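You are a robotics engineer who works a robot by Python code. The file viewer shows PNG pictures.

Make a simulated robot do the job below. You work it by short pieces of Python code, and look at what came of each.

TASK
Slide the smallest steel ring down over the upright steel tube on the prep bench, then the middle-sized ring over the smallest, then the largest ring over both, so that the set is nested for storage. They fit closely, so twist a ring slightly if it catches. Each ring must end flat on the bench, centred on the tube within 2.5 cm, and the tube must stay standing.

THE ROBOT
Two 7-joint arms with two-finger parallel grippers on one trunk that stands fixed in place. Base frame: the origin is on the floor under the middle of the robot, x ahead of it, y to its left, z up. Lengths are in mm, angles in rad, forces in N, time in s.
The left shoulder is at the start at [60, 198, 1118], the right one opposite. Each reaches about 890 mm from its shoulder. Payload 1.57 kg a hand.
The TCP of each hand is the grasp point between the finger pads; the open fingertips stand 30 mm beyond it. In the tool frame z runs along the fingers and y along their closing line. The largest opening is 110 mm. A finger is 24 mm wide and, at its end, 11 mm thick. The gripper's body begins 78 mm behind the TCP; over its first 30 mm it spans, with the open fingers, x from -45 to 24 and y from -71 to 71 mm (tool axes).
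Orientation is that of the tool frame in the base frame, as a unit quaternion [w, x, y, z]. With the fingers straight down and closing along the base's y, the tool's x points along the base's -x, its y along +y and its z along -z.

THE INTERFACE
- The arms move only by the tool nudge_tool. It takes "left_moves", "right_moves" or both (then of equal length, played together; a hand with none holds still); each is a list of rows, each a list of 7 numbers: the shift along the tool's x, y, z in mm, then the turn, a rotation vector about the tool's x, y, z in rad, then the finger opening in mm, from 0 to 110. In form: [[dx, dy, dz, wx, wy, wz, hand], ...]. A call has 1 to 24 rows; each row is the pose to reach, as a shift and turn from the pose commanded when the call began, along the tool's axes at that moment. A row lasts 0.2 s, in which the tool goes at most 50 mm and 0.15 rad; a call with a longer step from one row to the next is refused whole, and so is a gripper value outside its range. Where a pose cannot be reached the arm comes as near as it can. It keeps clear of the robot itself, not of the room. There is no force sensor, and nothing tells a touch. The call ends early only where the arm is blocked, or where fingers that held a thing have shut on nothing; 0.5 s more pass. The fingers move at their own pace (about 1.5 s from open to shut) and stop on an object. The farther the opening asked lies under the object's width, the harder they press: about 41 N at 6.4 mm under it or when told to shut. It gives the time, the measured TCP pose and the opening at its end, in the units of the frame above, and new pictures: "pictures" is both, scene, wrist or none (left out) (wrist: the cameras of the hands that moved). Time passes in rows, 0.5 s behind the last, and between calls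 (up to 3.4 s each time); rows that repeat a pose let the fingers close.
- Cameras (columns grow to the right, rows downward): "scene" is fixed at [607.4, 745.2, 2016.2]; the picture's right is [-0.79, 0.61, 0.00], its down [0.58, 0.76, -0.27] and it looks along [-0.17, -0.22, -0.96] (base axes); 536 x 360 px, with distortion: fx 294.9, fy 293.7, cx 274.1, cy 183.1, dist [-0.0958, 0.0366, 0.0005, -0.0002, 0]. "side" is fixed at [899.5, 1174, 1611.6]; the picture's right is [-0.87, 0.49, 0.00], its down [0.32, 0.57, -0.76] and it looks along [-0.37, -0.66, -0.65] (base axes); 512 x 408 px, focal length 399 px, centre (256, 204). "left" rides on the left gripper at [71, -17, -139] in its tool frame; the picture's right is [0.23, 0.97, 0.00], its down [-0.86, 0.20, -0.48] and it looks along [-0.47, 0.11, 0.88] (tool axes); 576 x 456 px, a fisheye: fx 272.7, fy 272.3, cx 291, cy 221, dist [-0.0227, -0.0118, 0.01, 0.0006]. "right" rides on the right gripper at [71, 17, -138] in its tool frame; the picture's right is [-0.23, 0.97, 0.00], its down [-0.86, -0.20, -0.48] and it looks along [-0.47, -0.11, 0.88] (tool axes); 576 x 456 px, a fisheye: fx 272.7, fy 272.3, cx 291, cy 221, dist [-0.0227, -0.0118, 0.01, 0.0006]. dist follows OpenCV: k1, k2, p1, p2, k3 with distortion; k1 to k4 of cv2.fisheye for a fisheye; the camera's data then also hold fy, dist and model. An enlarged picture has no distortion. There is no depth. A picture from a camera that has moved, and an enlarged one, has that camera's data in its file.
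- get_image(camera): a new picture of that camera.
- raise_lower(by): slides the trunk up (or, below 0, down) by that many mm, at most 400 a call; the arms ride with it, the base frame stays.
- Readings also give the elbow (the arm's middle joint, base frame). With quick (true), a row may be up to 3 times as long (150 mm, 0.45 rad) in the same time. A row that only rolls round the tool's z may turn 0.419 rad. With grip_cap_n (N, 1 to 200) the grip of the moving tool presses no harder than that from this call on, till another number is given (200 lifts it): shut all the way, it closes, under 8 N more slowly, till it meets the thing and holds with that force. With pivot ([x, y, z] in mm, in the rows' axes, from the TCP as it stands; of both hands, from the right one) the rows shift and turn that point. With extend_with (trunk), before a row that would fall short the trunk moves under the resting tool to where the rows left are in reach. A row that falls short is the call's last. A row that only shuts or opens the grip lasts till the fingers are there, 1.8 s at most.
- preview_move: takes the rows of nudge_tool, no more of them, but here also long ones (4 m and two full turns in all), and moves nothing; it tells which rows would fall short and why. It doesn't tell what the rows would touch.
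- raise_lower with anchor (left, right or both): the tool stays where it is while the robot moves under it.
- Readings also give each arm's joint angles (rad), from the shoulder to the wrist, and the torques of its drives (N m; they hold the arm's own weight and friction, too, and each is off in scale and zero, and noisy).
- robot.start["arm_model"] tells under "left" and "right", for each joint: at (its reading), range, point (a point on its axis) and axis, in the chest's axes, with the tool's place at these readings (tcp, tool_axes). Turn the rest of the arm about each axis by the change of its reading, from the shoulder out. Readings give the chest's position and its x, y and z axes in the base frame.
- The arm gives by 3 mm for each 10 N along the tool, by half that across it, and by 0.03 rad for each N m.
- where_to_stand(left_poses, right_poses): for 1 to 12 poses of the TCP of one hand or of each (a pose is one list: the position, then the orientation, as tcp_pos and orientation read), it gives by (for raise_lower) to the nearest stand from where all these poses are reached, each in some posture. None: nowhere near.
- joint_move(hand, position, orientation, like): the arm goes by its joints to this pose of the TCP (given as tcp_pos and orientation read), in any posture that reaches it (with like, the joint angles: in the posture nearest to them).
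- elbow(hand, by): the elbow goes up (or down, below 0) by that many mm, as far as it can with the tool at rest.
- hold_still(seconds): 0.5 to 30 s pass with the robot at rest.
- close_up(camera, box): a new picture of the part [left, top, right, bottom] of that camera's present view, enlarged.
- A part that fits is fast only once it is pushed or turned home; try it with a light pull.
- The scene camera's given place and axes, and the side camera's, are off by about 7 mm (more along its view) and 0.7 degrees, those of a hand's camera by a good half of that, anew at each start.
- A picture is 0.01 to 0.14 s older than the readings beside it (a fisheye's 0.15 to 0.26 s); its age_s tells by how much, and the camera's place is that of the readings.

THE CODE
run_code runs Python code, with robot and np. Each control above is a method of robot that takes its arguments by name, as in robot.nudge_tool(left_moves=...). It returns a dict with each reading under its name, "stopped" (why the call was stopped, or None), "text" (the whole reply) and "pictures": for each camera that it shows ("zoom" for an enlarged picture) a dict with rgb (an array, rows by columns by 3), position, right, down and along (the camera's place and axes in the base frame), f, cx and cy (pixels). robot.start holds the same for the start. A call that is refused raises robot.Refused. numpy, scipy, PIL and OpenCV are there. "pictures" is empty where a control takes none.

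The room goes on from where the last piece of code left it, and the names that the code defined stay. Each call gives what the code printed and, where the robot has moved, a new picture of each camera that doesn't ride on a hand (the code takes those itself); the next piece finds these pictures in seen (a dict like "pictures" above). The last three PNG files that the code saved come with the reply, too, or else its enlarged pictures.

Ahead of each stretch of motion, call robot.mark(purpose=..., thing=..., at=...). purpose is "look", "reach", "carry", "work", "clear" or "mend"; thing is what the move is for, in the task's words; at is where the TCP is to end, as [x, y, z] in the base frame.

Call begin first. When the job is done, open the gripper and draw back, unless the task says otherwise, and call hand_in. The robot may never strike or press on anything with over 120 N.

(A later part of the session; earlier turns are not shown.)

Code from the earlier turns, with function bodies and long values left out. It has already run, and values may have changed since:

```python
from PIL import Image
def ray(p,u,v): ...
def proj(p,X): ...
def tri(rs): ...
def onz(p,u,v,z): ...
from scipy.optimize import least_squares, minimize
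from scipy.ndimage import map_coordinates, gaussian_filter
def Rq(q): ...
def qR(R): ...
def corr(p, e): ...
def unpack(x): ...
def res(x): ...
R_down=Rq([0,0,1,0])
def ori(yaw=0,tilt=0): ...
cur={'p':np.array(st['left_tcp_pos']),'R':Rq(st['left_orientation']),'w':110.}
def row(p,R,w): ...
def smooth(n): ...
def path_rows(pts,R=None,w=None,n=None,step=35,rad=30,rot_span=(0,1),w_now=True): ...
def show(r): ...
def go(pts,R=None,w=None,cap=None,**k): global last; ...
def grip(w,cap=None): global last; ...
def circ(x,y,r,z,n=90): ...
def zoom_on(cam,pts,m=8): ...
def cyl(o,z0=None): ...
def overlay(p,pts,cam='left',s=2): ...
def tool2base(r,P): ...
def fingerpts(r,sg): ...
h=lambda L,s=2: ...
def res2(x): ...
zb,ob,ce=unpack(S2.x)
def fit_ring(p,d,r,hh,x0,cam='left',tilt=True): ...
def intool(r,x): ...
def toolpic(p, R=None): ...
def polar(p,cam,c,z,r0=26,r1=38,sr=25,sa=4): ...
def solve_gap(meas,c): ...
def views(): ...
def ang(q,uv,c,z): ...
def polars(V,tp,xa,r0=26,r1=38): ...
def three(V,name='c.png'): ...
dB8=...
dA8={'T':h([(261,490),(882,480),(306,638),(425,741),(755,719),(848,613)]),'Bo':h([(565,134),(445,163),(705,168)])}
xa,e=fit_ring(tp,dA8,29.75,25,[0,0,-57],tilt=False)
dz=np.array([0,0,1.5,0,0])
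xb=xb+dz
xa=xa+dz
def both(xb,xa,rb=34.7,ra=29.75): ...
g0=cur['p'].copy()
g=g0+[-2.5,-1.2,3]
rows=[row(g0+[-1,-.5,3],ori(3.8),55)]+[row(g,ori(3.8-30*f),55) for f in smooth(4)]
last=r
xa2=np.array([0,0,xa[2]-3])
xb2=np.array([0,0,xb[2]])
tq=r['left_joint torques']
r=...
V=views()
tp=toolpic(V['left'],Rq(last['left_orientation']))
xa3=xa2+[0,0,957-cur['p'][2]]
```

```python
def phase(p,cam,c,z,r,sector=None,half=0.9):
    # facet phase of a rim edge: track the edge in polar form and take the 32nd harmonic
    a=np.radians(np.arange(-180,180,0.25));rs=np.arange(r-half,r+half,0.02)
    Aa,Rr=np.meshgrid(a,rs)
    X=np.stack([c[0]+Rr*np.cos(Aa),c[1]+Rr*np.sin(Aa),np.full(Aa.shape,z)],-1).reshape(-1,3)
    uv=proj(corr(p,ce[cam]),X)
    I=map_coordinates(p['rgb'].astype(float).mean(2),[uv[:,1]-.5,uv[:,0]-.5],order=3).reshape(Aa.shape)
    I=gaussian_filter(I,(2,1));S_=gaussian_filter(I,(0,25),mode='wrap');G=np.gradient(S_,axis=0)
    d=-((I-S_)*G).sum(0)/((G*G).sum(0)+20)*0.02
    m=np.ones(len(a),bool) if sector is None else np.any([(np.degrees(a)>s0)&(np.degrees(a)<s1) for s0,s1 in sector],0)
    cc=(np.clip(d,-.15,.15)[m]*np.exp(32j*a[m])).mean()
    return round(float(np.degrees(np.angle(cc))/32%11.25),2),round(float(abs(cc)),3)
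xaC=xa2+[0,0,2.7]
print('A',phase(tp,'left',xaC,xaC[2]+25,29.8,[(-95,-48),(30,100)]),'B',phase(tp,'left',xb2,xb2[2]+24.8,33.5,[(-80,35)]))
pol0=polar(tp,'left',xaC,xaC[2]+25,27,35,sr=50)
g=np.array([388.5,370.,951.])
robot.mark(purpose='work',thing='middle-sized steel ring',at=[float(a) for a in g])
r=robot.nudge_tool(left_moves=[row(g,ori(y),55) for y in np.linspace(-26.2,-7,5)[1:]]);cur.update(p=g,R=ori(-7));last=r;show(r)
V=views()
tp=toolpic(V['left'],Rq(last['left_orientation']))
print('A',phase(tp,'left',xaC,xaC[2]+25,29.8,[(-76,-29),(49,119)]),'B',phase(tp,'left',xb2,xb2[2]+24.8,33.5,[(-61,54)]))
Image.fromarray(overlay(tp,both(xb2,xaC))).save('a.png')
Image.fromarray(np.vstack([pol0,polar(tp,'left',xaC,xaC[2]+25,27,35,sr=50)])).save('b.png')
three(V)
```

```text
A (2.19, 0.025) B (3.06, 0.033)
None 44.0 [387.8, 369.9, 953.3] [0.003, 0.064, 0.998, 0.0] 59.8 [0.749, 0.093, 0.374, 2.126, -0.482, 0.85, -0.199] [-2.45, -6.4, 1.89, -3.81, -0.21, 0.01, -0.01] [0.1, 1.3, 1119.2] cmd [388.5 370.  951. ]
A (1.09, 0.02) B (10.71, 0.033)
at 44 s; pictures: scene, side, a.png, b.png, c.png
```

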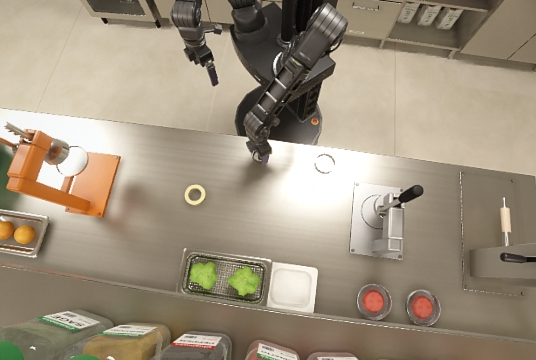

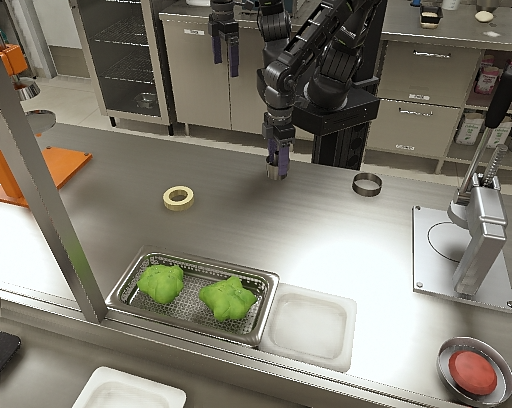

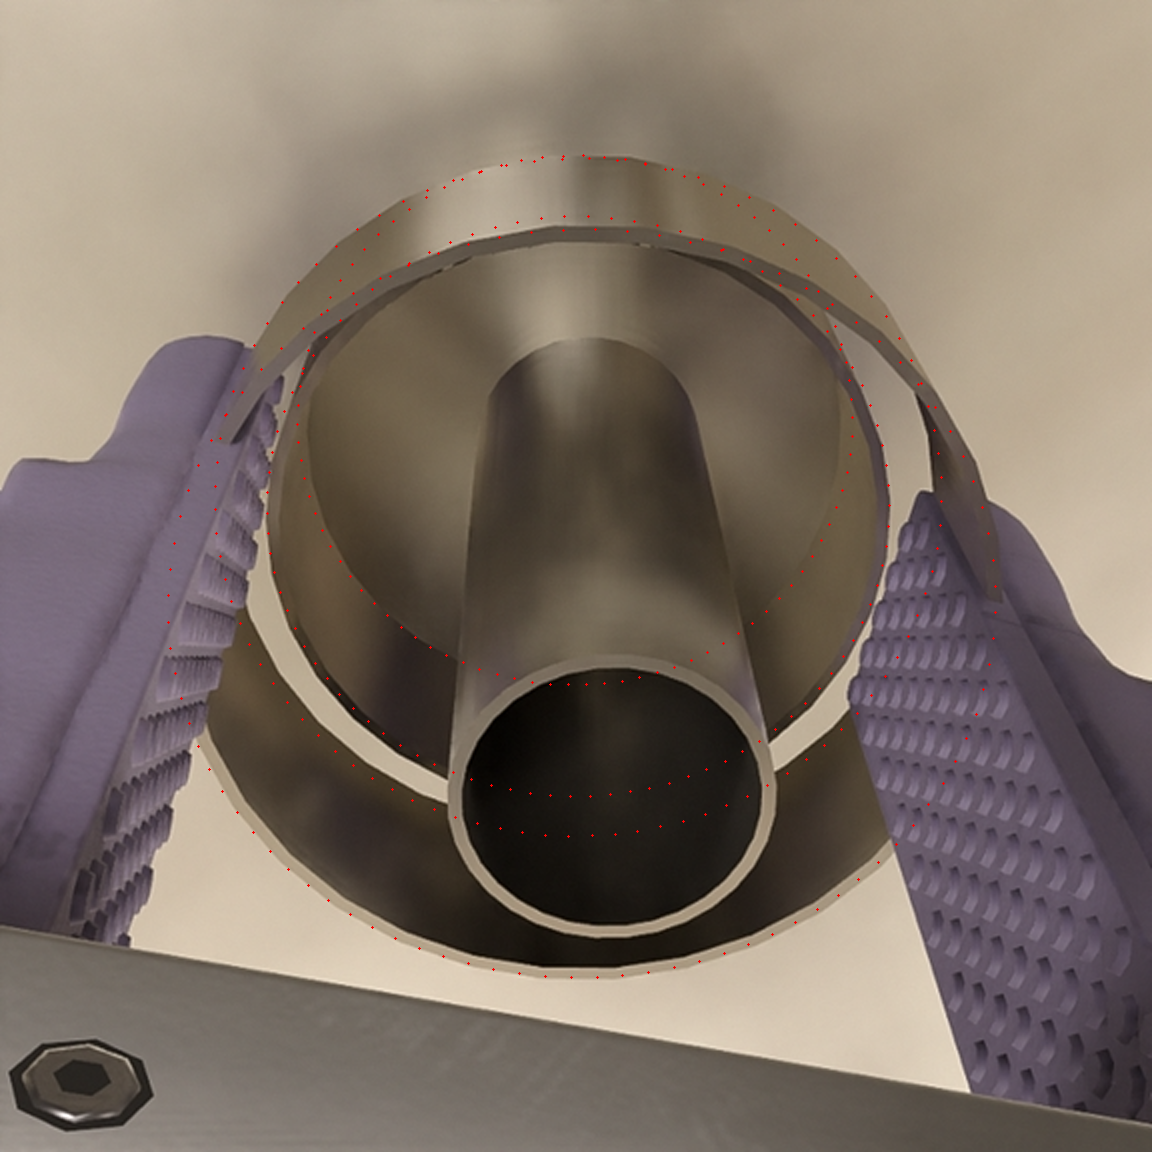

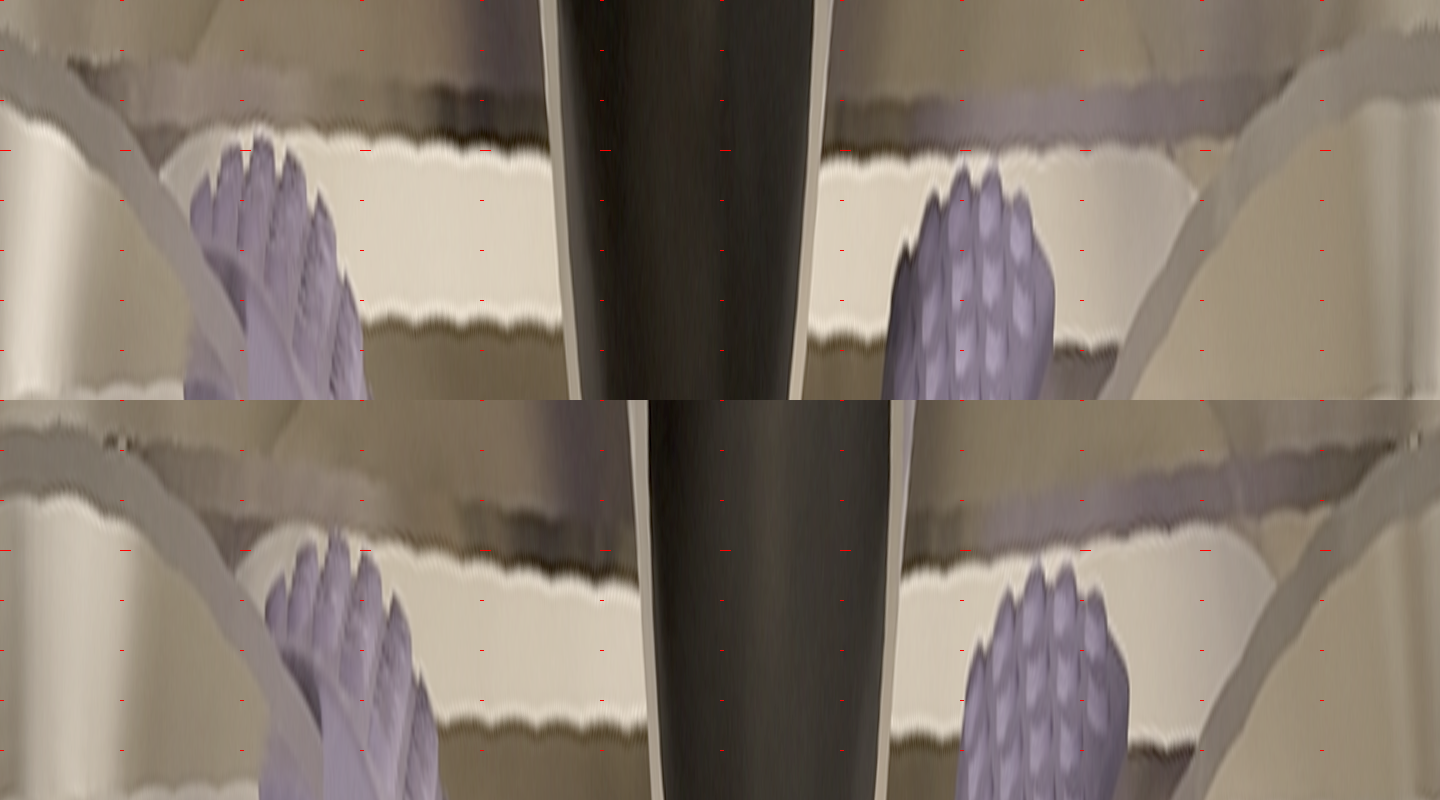

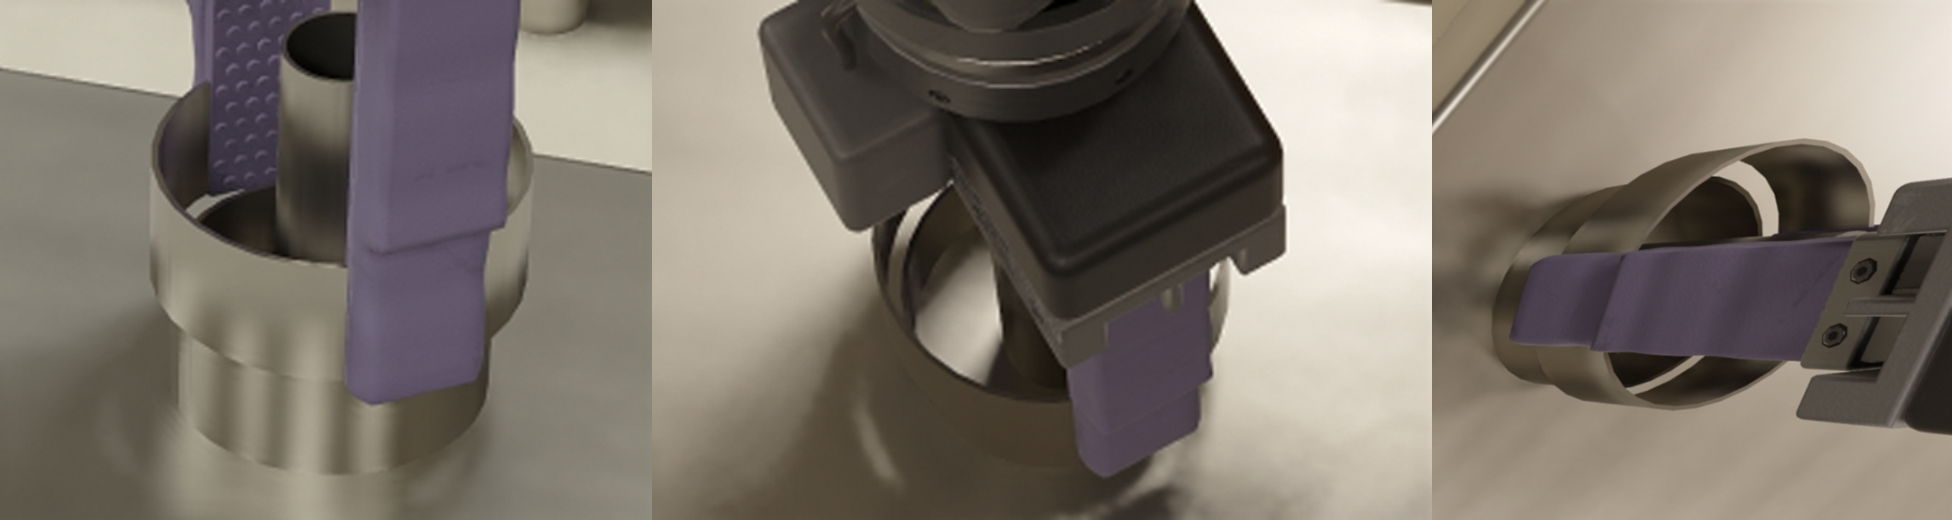

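```python
def probe(yaw,x,y,zc,w,press=3.2,lift=1.8):
    global last
    y0=(cur['R']*R_down.inv()).as_euler('zyx',degrees=True)[0]
    n=max(1,int(np.ceil(abs(yaw-y0)/10)))
    up=np.array([x,y,zc+lift]);dn=np.array([x,y,zc-press])
    rows=[row(up,ori(y0),w)]+[row(up,ori(a),w) for a in np.linspace(y0,yaw,n+1)[1:]]+[row((up+dn)/2,ori(yaw),w),row(dn,ori(yaw),w)]
    r=robot.nudge_tool(left_moves=rows);cur.update(p=dn,R=ori(yaw));last=r;show(r);return r
def lookB(yaw):
    global V,tp
    V=views();tp=toolpic(V['left'],Rq(last['left_orientation']))
    print('A',phase(tp,'left',xaC,xaC[2]+25,29.8,[(yaw-69,yaw-22),(yaw+56,yaw+126)]),'B',phase(tp,'left',xb2,xb2[2]+24.8,33.5,[(yaw-54,yaw+61)]))
    Image.fromarray(overlay(tp,both(xb2,xaC))).save('a.png')
    Image.fromarray(polar(tp,'left',xaC,xaC[2]+25,27,35,sr=50)).save('b.png')
robot.mark(purpose='work',thing='middle-sized steel ring',at=[388.7,370.,950.8])
r=probe(1.3,388.7,370.,954,55);lookB(1.3)
```

```text
None 45.0 [389.6, 370.1, 954.5] [0.001, -0.008, 1.0, -0.003] 59.9 [0.738, 0.094, 0.361, 2.117, -0.471, 0.857, -0.066] [-2.27, -5.81, 1.72, -3.91, -0.2, -0.2, -0.07] [0.0, 1.3, 1119.3] cmd [388.7 370.  950.8]
A (1.06, 0.029) B (7.64, 0.033)
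at 45 s; pictures: scene, side, a.png, b.png
```

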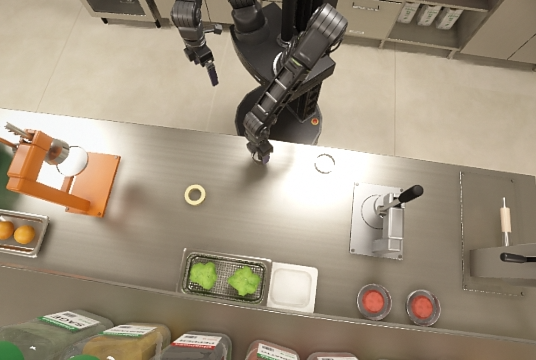

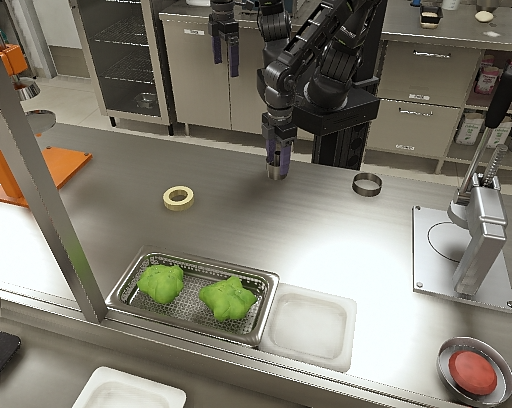

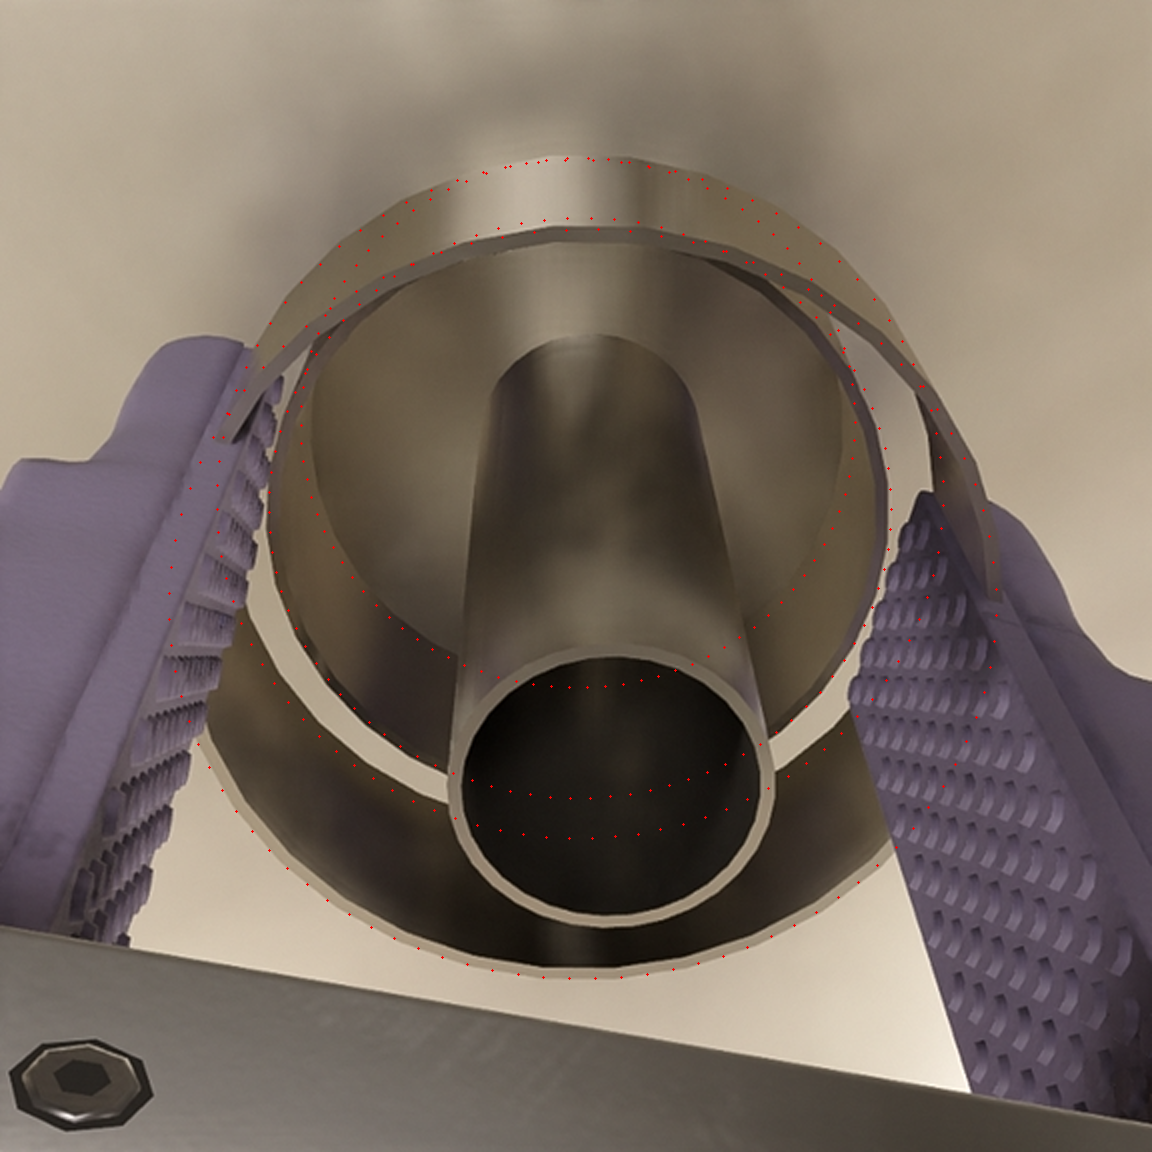

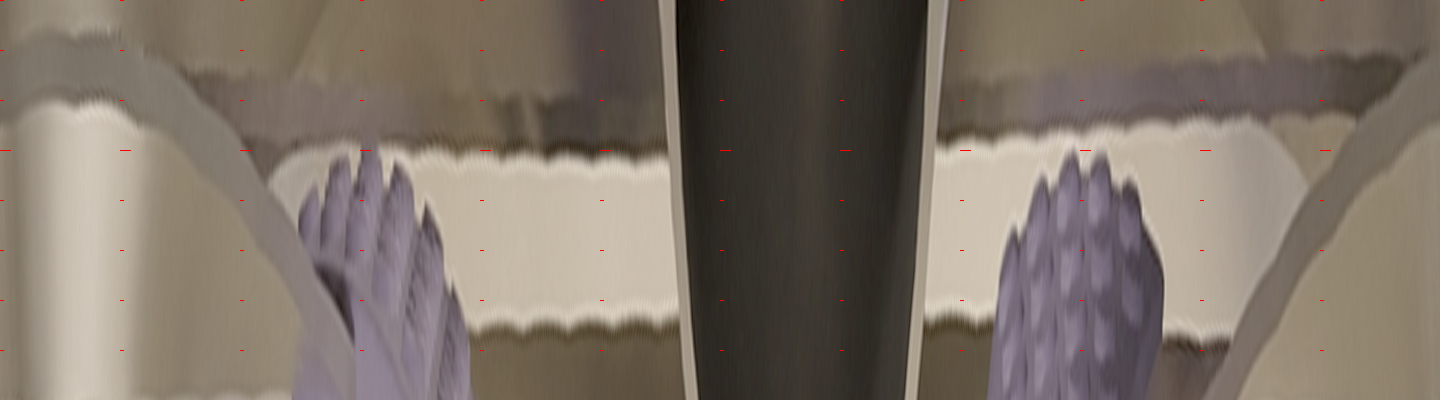

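```python
def sweep(y0,y1,g,w,per=4.):
    global last
    n=int(np.ceil(abs(y1-y0)/per))
    r=robot.nudge_tool(left_moves=[row(g,ori(y),w) for y in np.linspace(y0,y1,n+1)[1:]]);cur.update(p=np.array(g,float),R=ori(y1));last=r;show(r);return r
robot.mark(purpose='work',thing='middle-sized steel ring',at=[388.7,369.8,951.3])
r=sweep(1.3,18,[388.7,369.8,951.3],55);lookB(18)
```

```text
None 46.3 [389.8, 368.9, 954.2] [0.003, -0.151, 0.988, 0.0] 60.0 [0.71, 0.093, 0.34, 2.126, -0.483, 0.848, 0.239] [-3.02, -5.27, 1.79, -3.26, 0.12, 0.02, 0.03] [0.0, 1.4, 1119.2] cmd [388.7 369.8 951.3]
A (0.48, 0.019) B (1.79, 0.034)
at 46 s; pictures: scene, side, a.png, b.png
```

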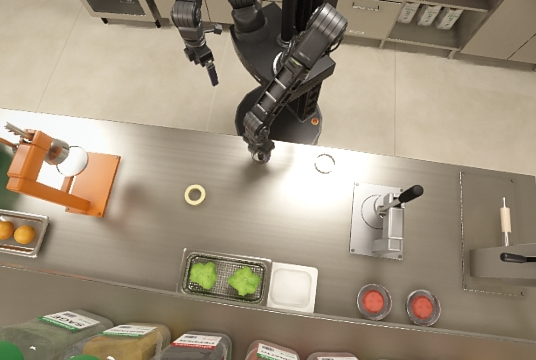

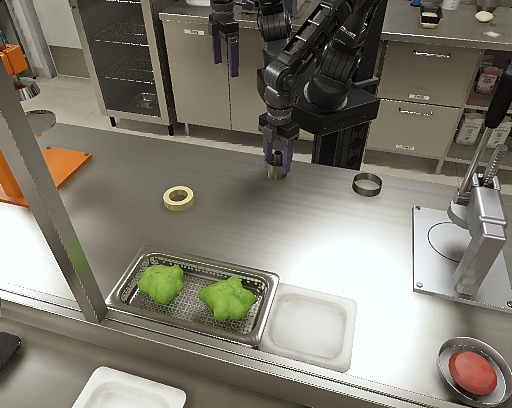

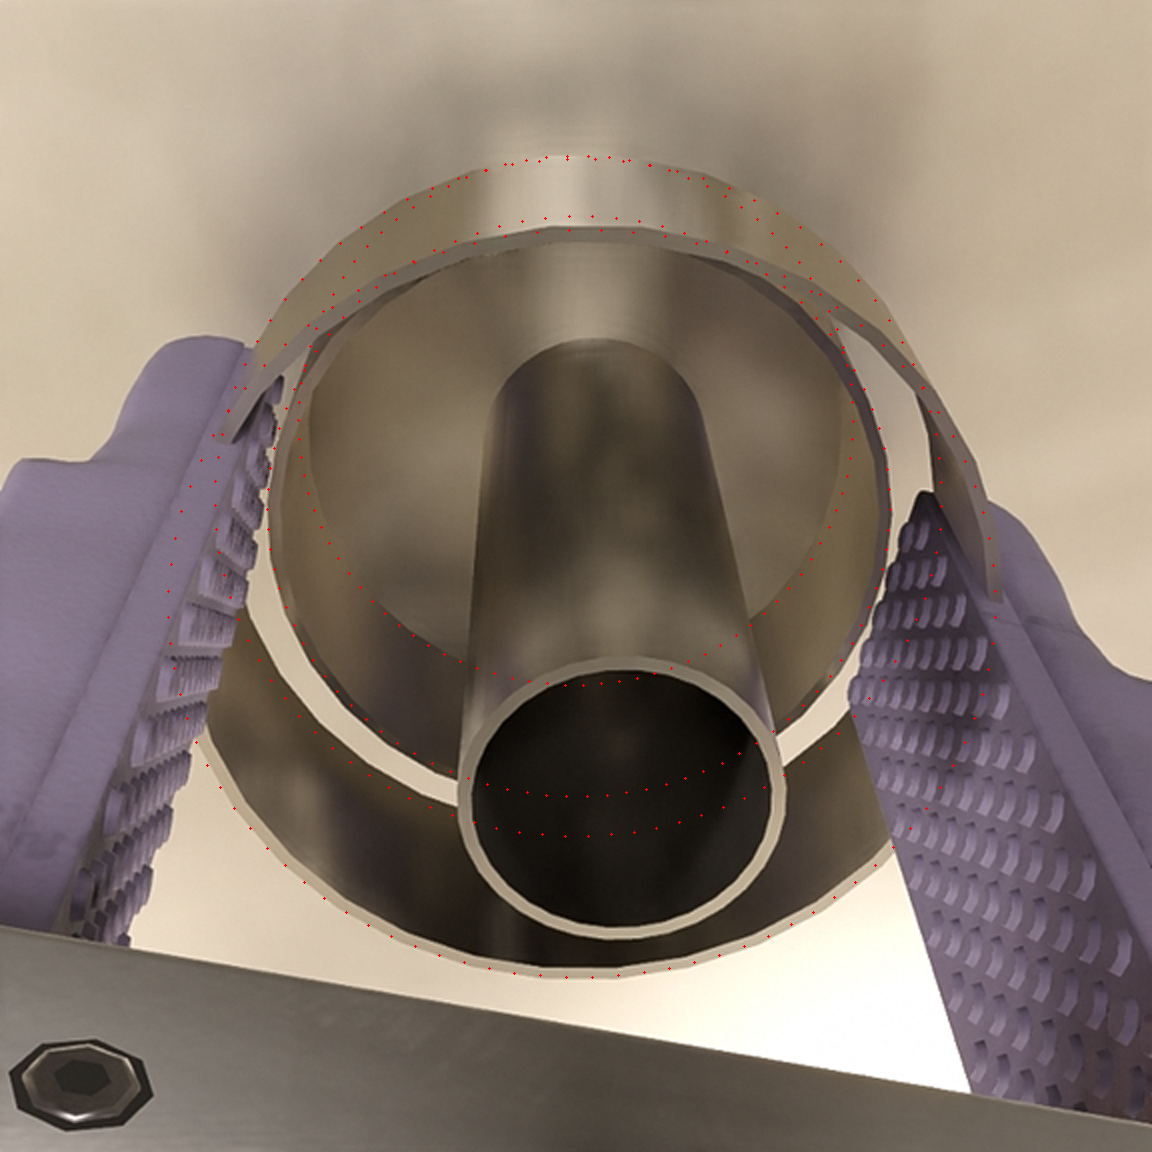

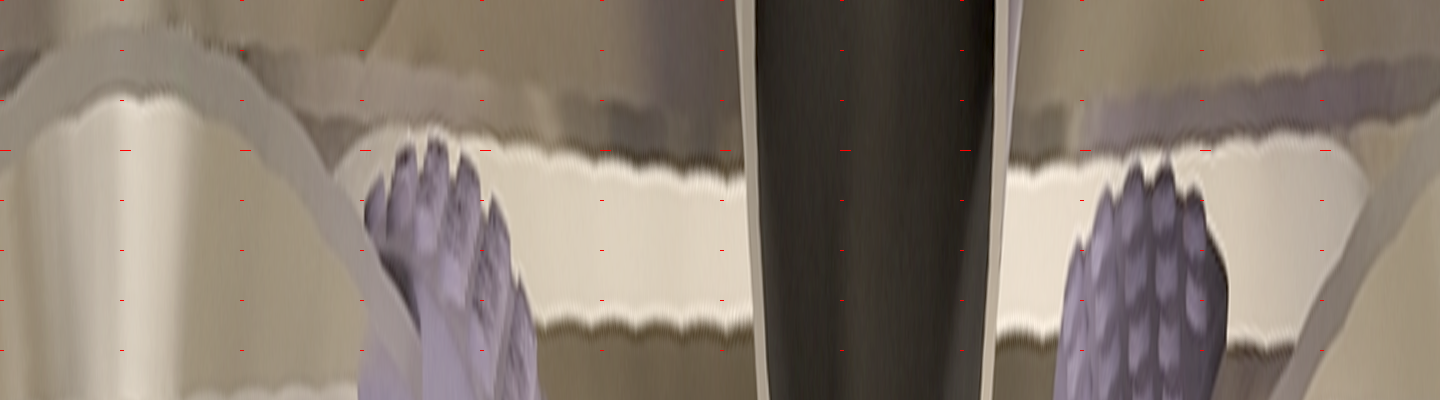

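```python
r=sweep(18,27,[389.0,370.0,951.3],55,per=3);lookB(27)
```

```text
None 47.3 [390.2, 370.1, 953.3] [0.003, -0.233, 0.972, 0.001] 59.7 [0.698, 0.094, 0.325, 2.122, -0.48, 0.85, 0.398] [-2.21, -5.05, 1.66, -2.59, 0.14, 0.4, -0.08] [0.2, 1.3, 1119.2] cmd [389.  370.  951.3]
A (10.3, 0.026) B (0.25, 0.03)
at 47 s; pictures: scene, side, a.png, b.png
```

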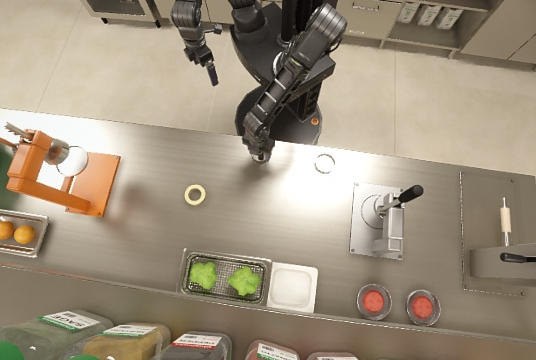

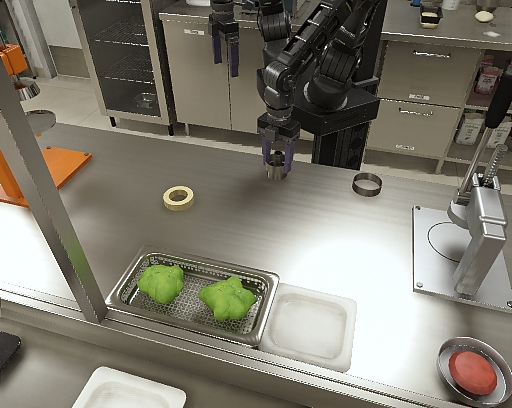

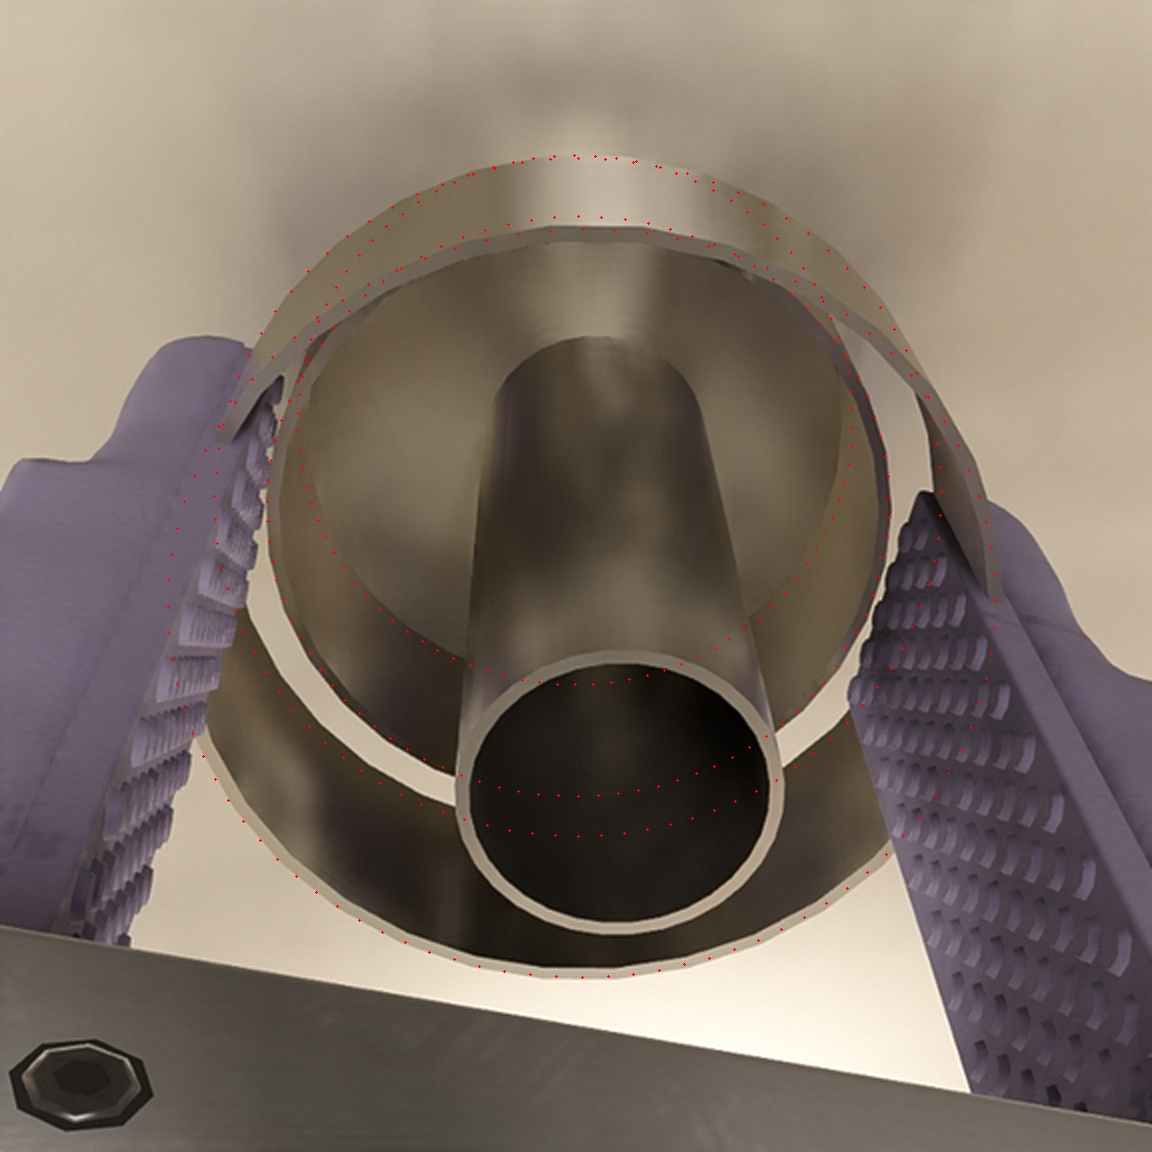

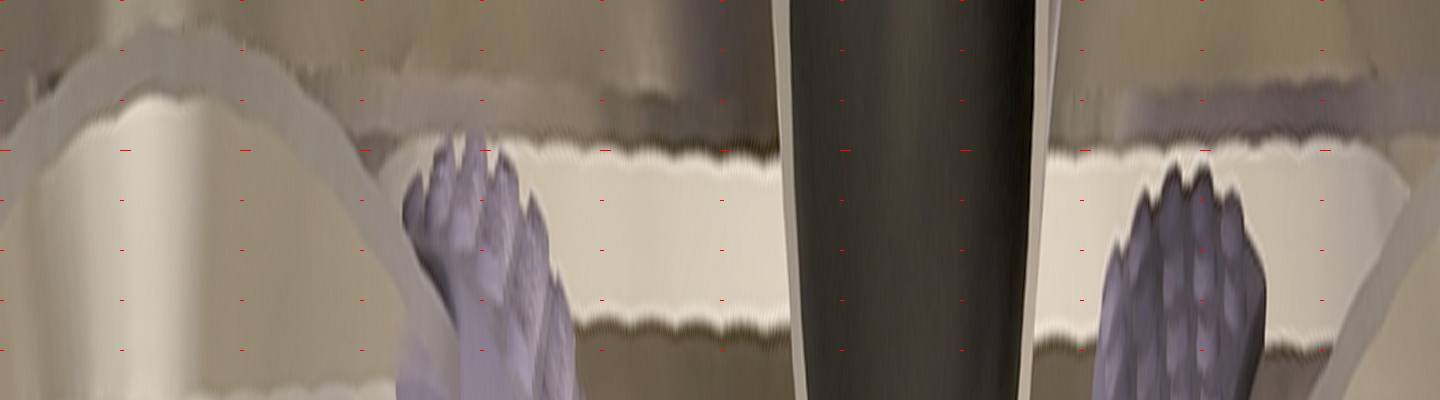

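```python
robot.mark(purpose='work',thing='middle-sized steel ring',at=[388.6,369.7,950.5])
r=probe(48,388.6,369.7,954,55,press=3.5,lift=2.2);lookB(48)
```

```text
None 48.8 [388.5, 369.6, 953.5] [0.001, -0.408, 0.913, 0.0] 59.7 [0.672, 0.094, 0.297, 2.121, -0.476, 0.852, 0.763] [-3.89, -6.14, 2.12, -3.78, -0.08, -0.47, 0.0] [-0.3, 1.3, 1119.3] cmd [388.6 369.7 950.5]
A (9.99, 0.012) B (10.33, 0.035)
at 49 s; pictures: scene, side, a.png, b.png
```

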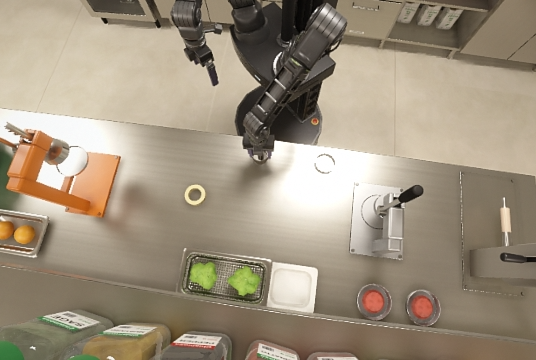

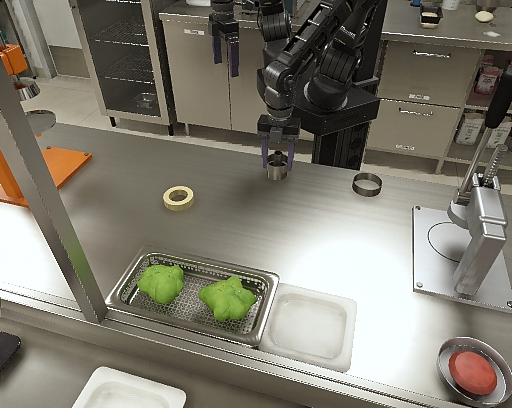

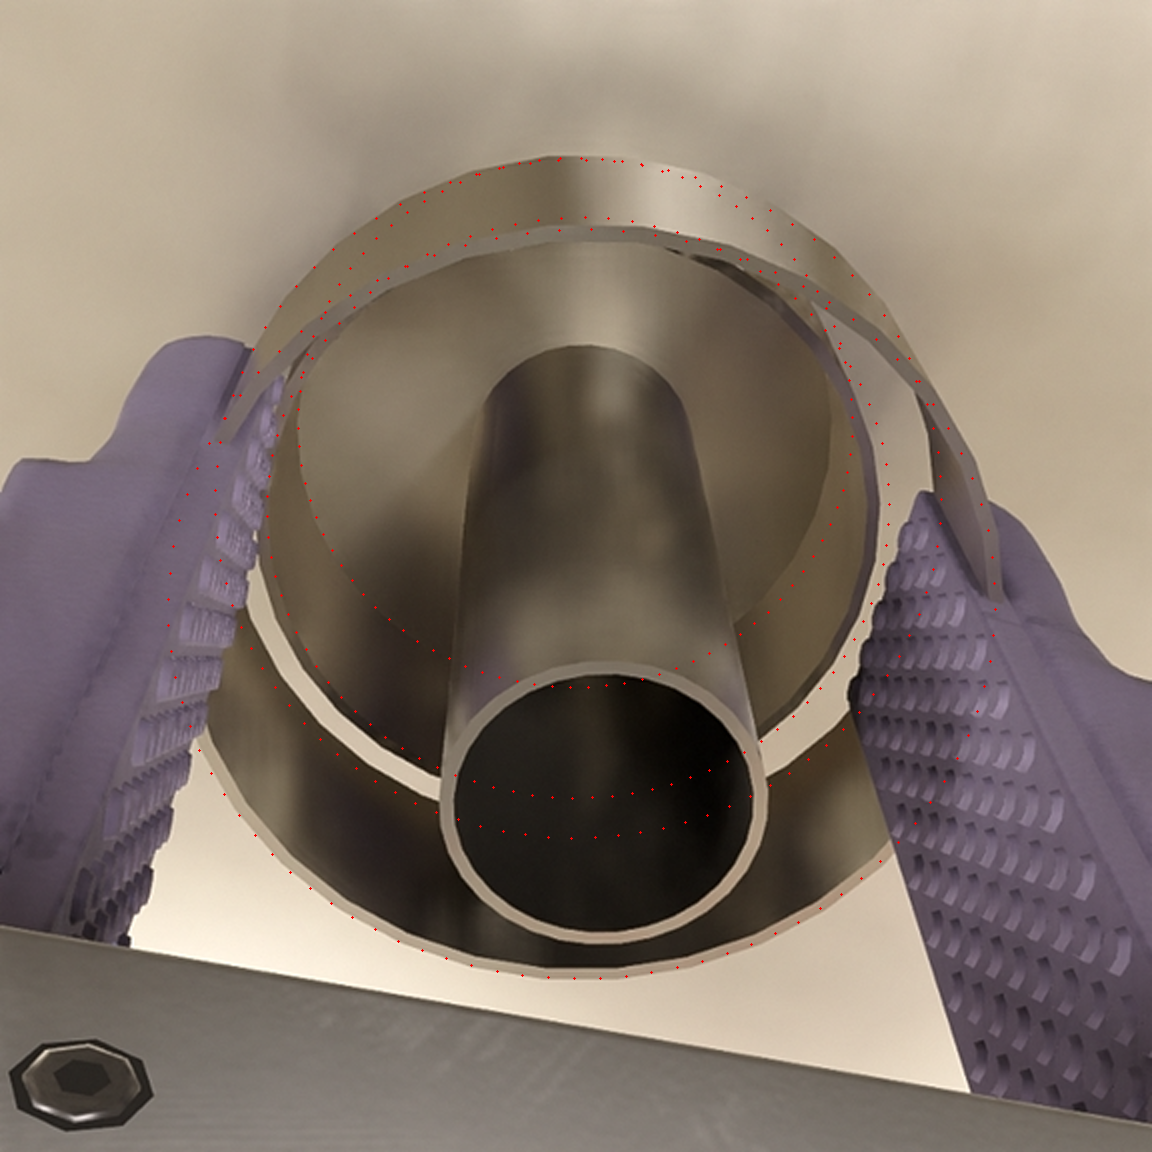

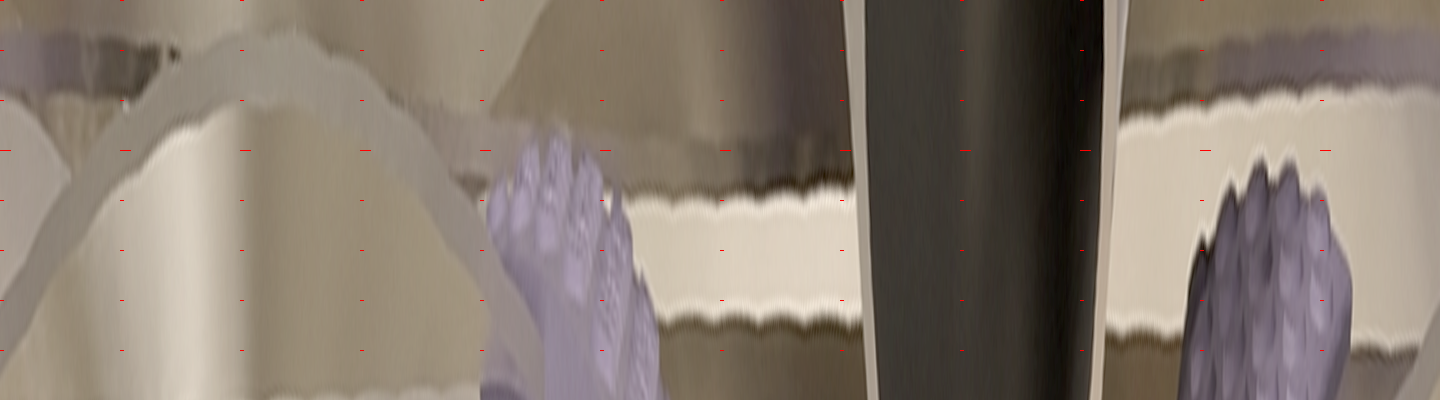

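```python
def edge_pts(p,c,z,r,sectors,sign,half=1.6,cam='left',step=2.):
    a=np.radians(np.concatenate([np.arange(s0,s1,step) for s0,s1 in sectors]));rs=np.arange(r-half,r+half,0.02)
    Aa,Rr=np.meshgrid(a,rs)
    X=np.stack([c[0]+Rr*np.cos(Aa),c[1]+Rr*np.sin(Aa),np.full(Aa.shape,z)],-1).reshape(-1,3)
    uv=proj(corr(p,ce[cam]),X)
    I=map_coordinates(p['rgb'].astype(float).mean(2),[uv[:,1]-.5,uv[:,0]-.5],order=3).reshape(Aa.shape)
    G=sign*np.gradient(gaussian_filter(I,(3,0)),axis=0)
    k=G.argmax(0);return a,rs[k]
def fit_edge(p,c,z,r,sectors,sign,half=1.6,free_r=False):
    c=np.array(c[:2],float)
    for hf in (half,0.6):
        a,rr=edge_pts(p,c,z,r,sectors,sign,hf);P=c+np.stack([rr*np.cos(a),rr*np.sin(a)],1)
        s=least_squares(lambda x:np.r_[np.linalg.norm(P-x[:2],axis=1)-x[2],(0 if free_r else 100)*(x[2]-r)],np.r_[c,r],loss='soft_l1',f_scale=.1);c=s.x[:2]
    return s.x,np.median(np.abs(s.fun))
def rel(yaw,zA=None,free=False):
    zA=xb2[2] if zA is None else zA
    a,ea=fit_edge(tp,[0,0],zA,29.8,[(yaw-62,yaw-20),(yaw+58,yaw+126)],1,2.2,free)
    b,eb=fit_edge(tp,[0,0],xb2[2],33.5,[(yaw-56,yaw-18),(yaw+52,yaw+66),(yaw+113,yaw+124)],-1,1.2,free)
    print('A',a,ea,'B',b,eb,'A-B',(a-b)[:2]);return (a-b)[:2]
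rel(48,free=True);d=rel(48)
x,y=cur['p'][:2]+d*1.1
robot.mark(purpose='work',thing='middle-sized steel ring',at=[float(x),float(y),950.5])
up=np.array([x,y,956.]);dn=np.array([x,y,950.5])
r=robot.nudge_tool(left_moves=[row(q,ori(48),55) for q in(up,(up+dn)/2,dn)]);cur.update(p=dn);last=r;show(r);lookB(48);rel(48,free=True);d=rel(48)
```

```text
A [ 1.136 -0.2   29.921] 0.03616178935519443 B [-0.299 -0.061 33.671] 0.03290614518012802 A-B [ 1.434 -0.138]
A [ 1.182 -0.001 29.8  ] 0.05561216168648819 B [-0.195  0.17  33.5  ] 0.04621632940830267 A-B [ 1.377 -0.171]
None 49.7 [390.9, 371.0, 954.5] [0.0, -0.407, 0.914, 0.0] 59.7 [0.668, 0.099, 0.295, 2.115, -0.478, 0.853, 0.766] [-3.37, -5.14, 1.93, -3.65, -0.02, -0.37, -0.01] [0.2, 0.8, 1119.8] cmd [390.115 369.512 950.5  ]
A (10.54, 0.03) B (10.18, 0.033)
A [-0.565  0.101 29.913] 0.03556438639433246 B [-0.363 -0.068 33.656] 0.03580960046233628 A-B [-0.202  0.169]
A [-0.517  0.29  29.8  ] 0.054143818977092195 B [-0.275  0.149 33.5  ] 0.061438089240709814 A-B [-0.242  0.142]
at 50 s; pictures: scene, side, a.png, b.png
```

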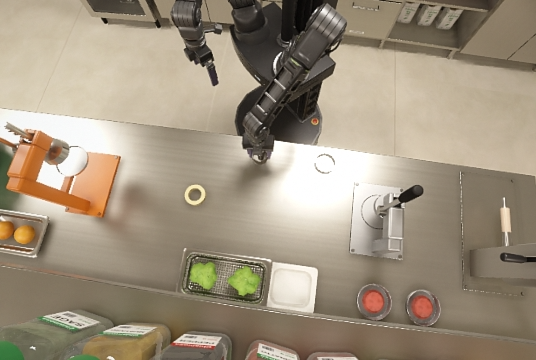

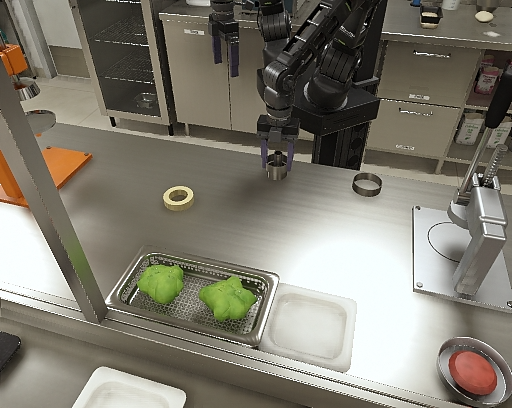

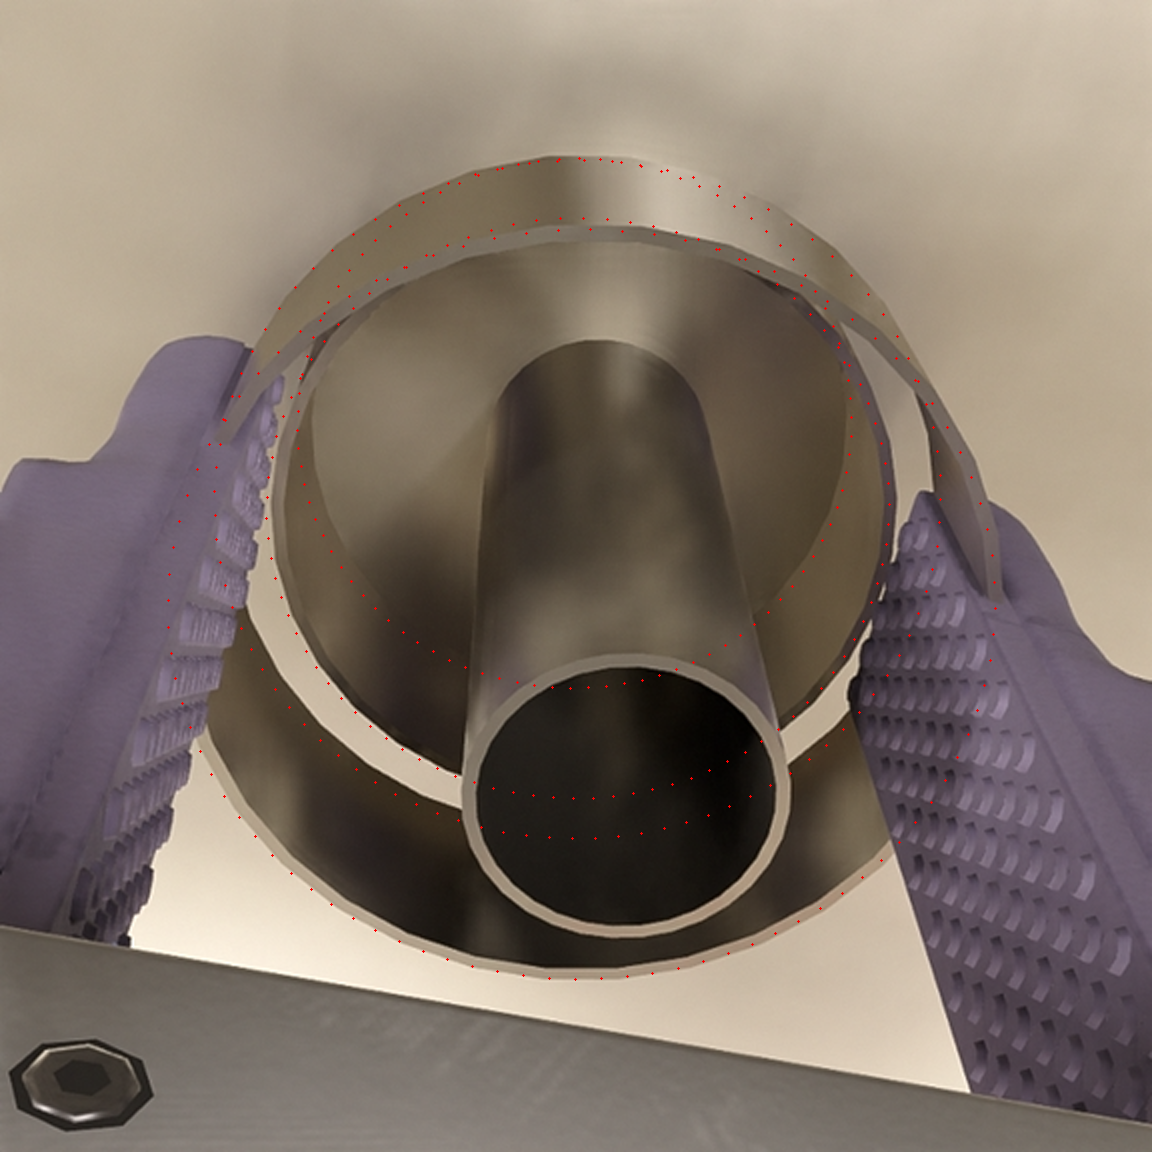

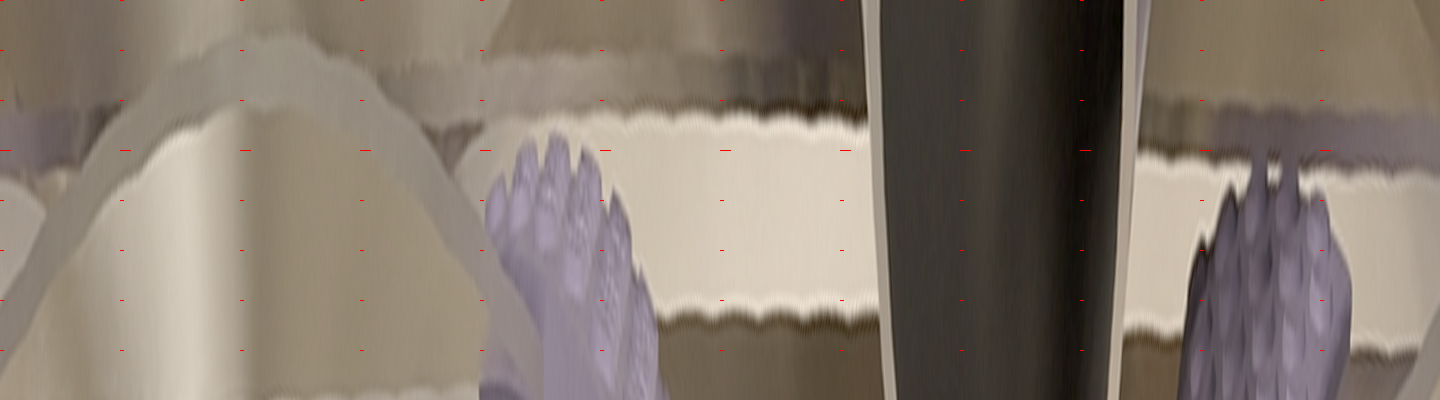

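```python
robot.mark(purpose='work',thing='middle-sized steel ring',at=[390.,369.7,950.5])
r=probe(55.8,390.0,369.7,954,55,press=3.5,lift=2.2);lookB(55.8);d=rel(55.8,free=True)
```

```text
None 50.6 [390.1, 369.6, 954.4] [-0.001, -0.468, 0.884, 0.002] 59.7 [0.653, 0.101, 0.286, 2.112, -0.48, 0.864, 0.908] [-2.9, -4.96, 1.44, -3.4, -0.08, -0.14, -0.03] [0.7, 0.8, 1119.8] cmd [390.  369.7 950.5]
A (0.6, 0.013) B (6.67, 0.034)
A [-1.276  0.839 29.737] 0.047420500577192826 B [-0.498 -0.011 33.642] 0.03874416610478448 A-B [-0.778  0.85 ]
at 51 s; pictures: scene, side, a.png, b.png
```

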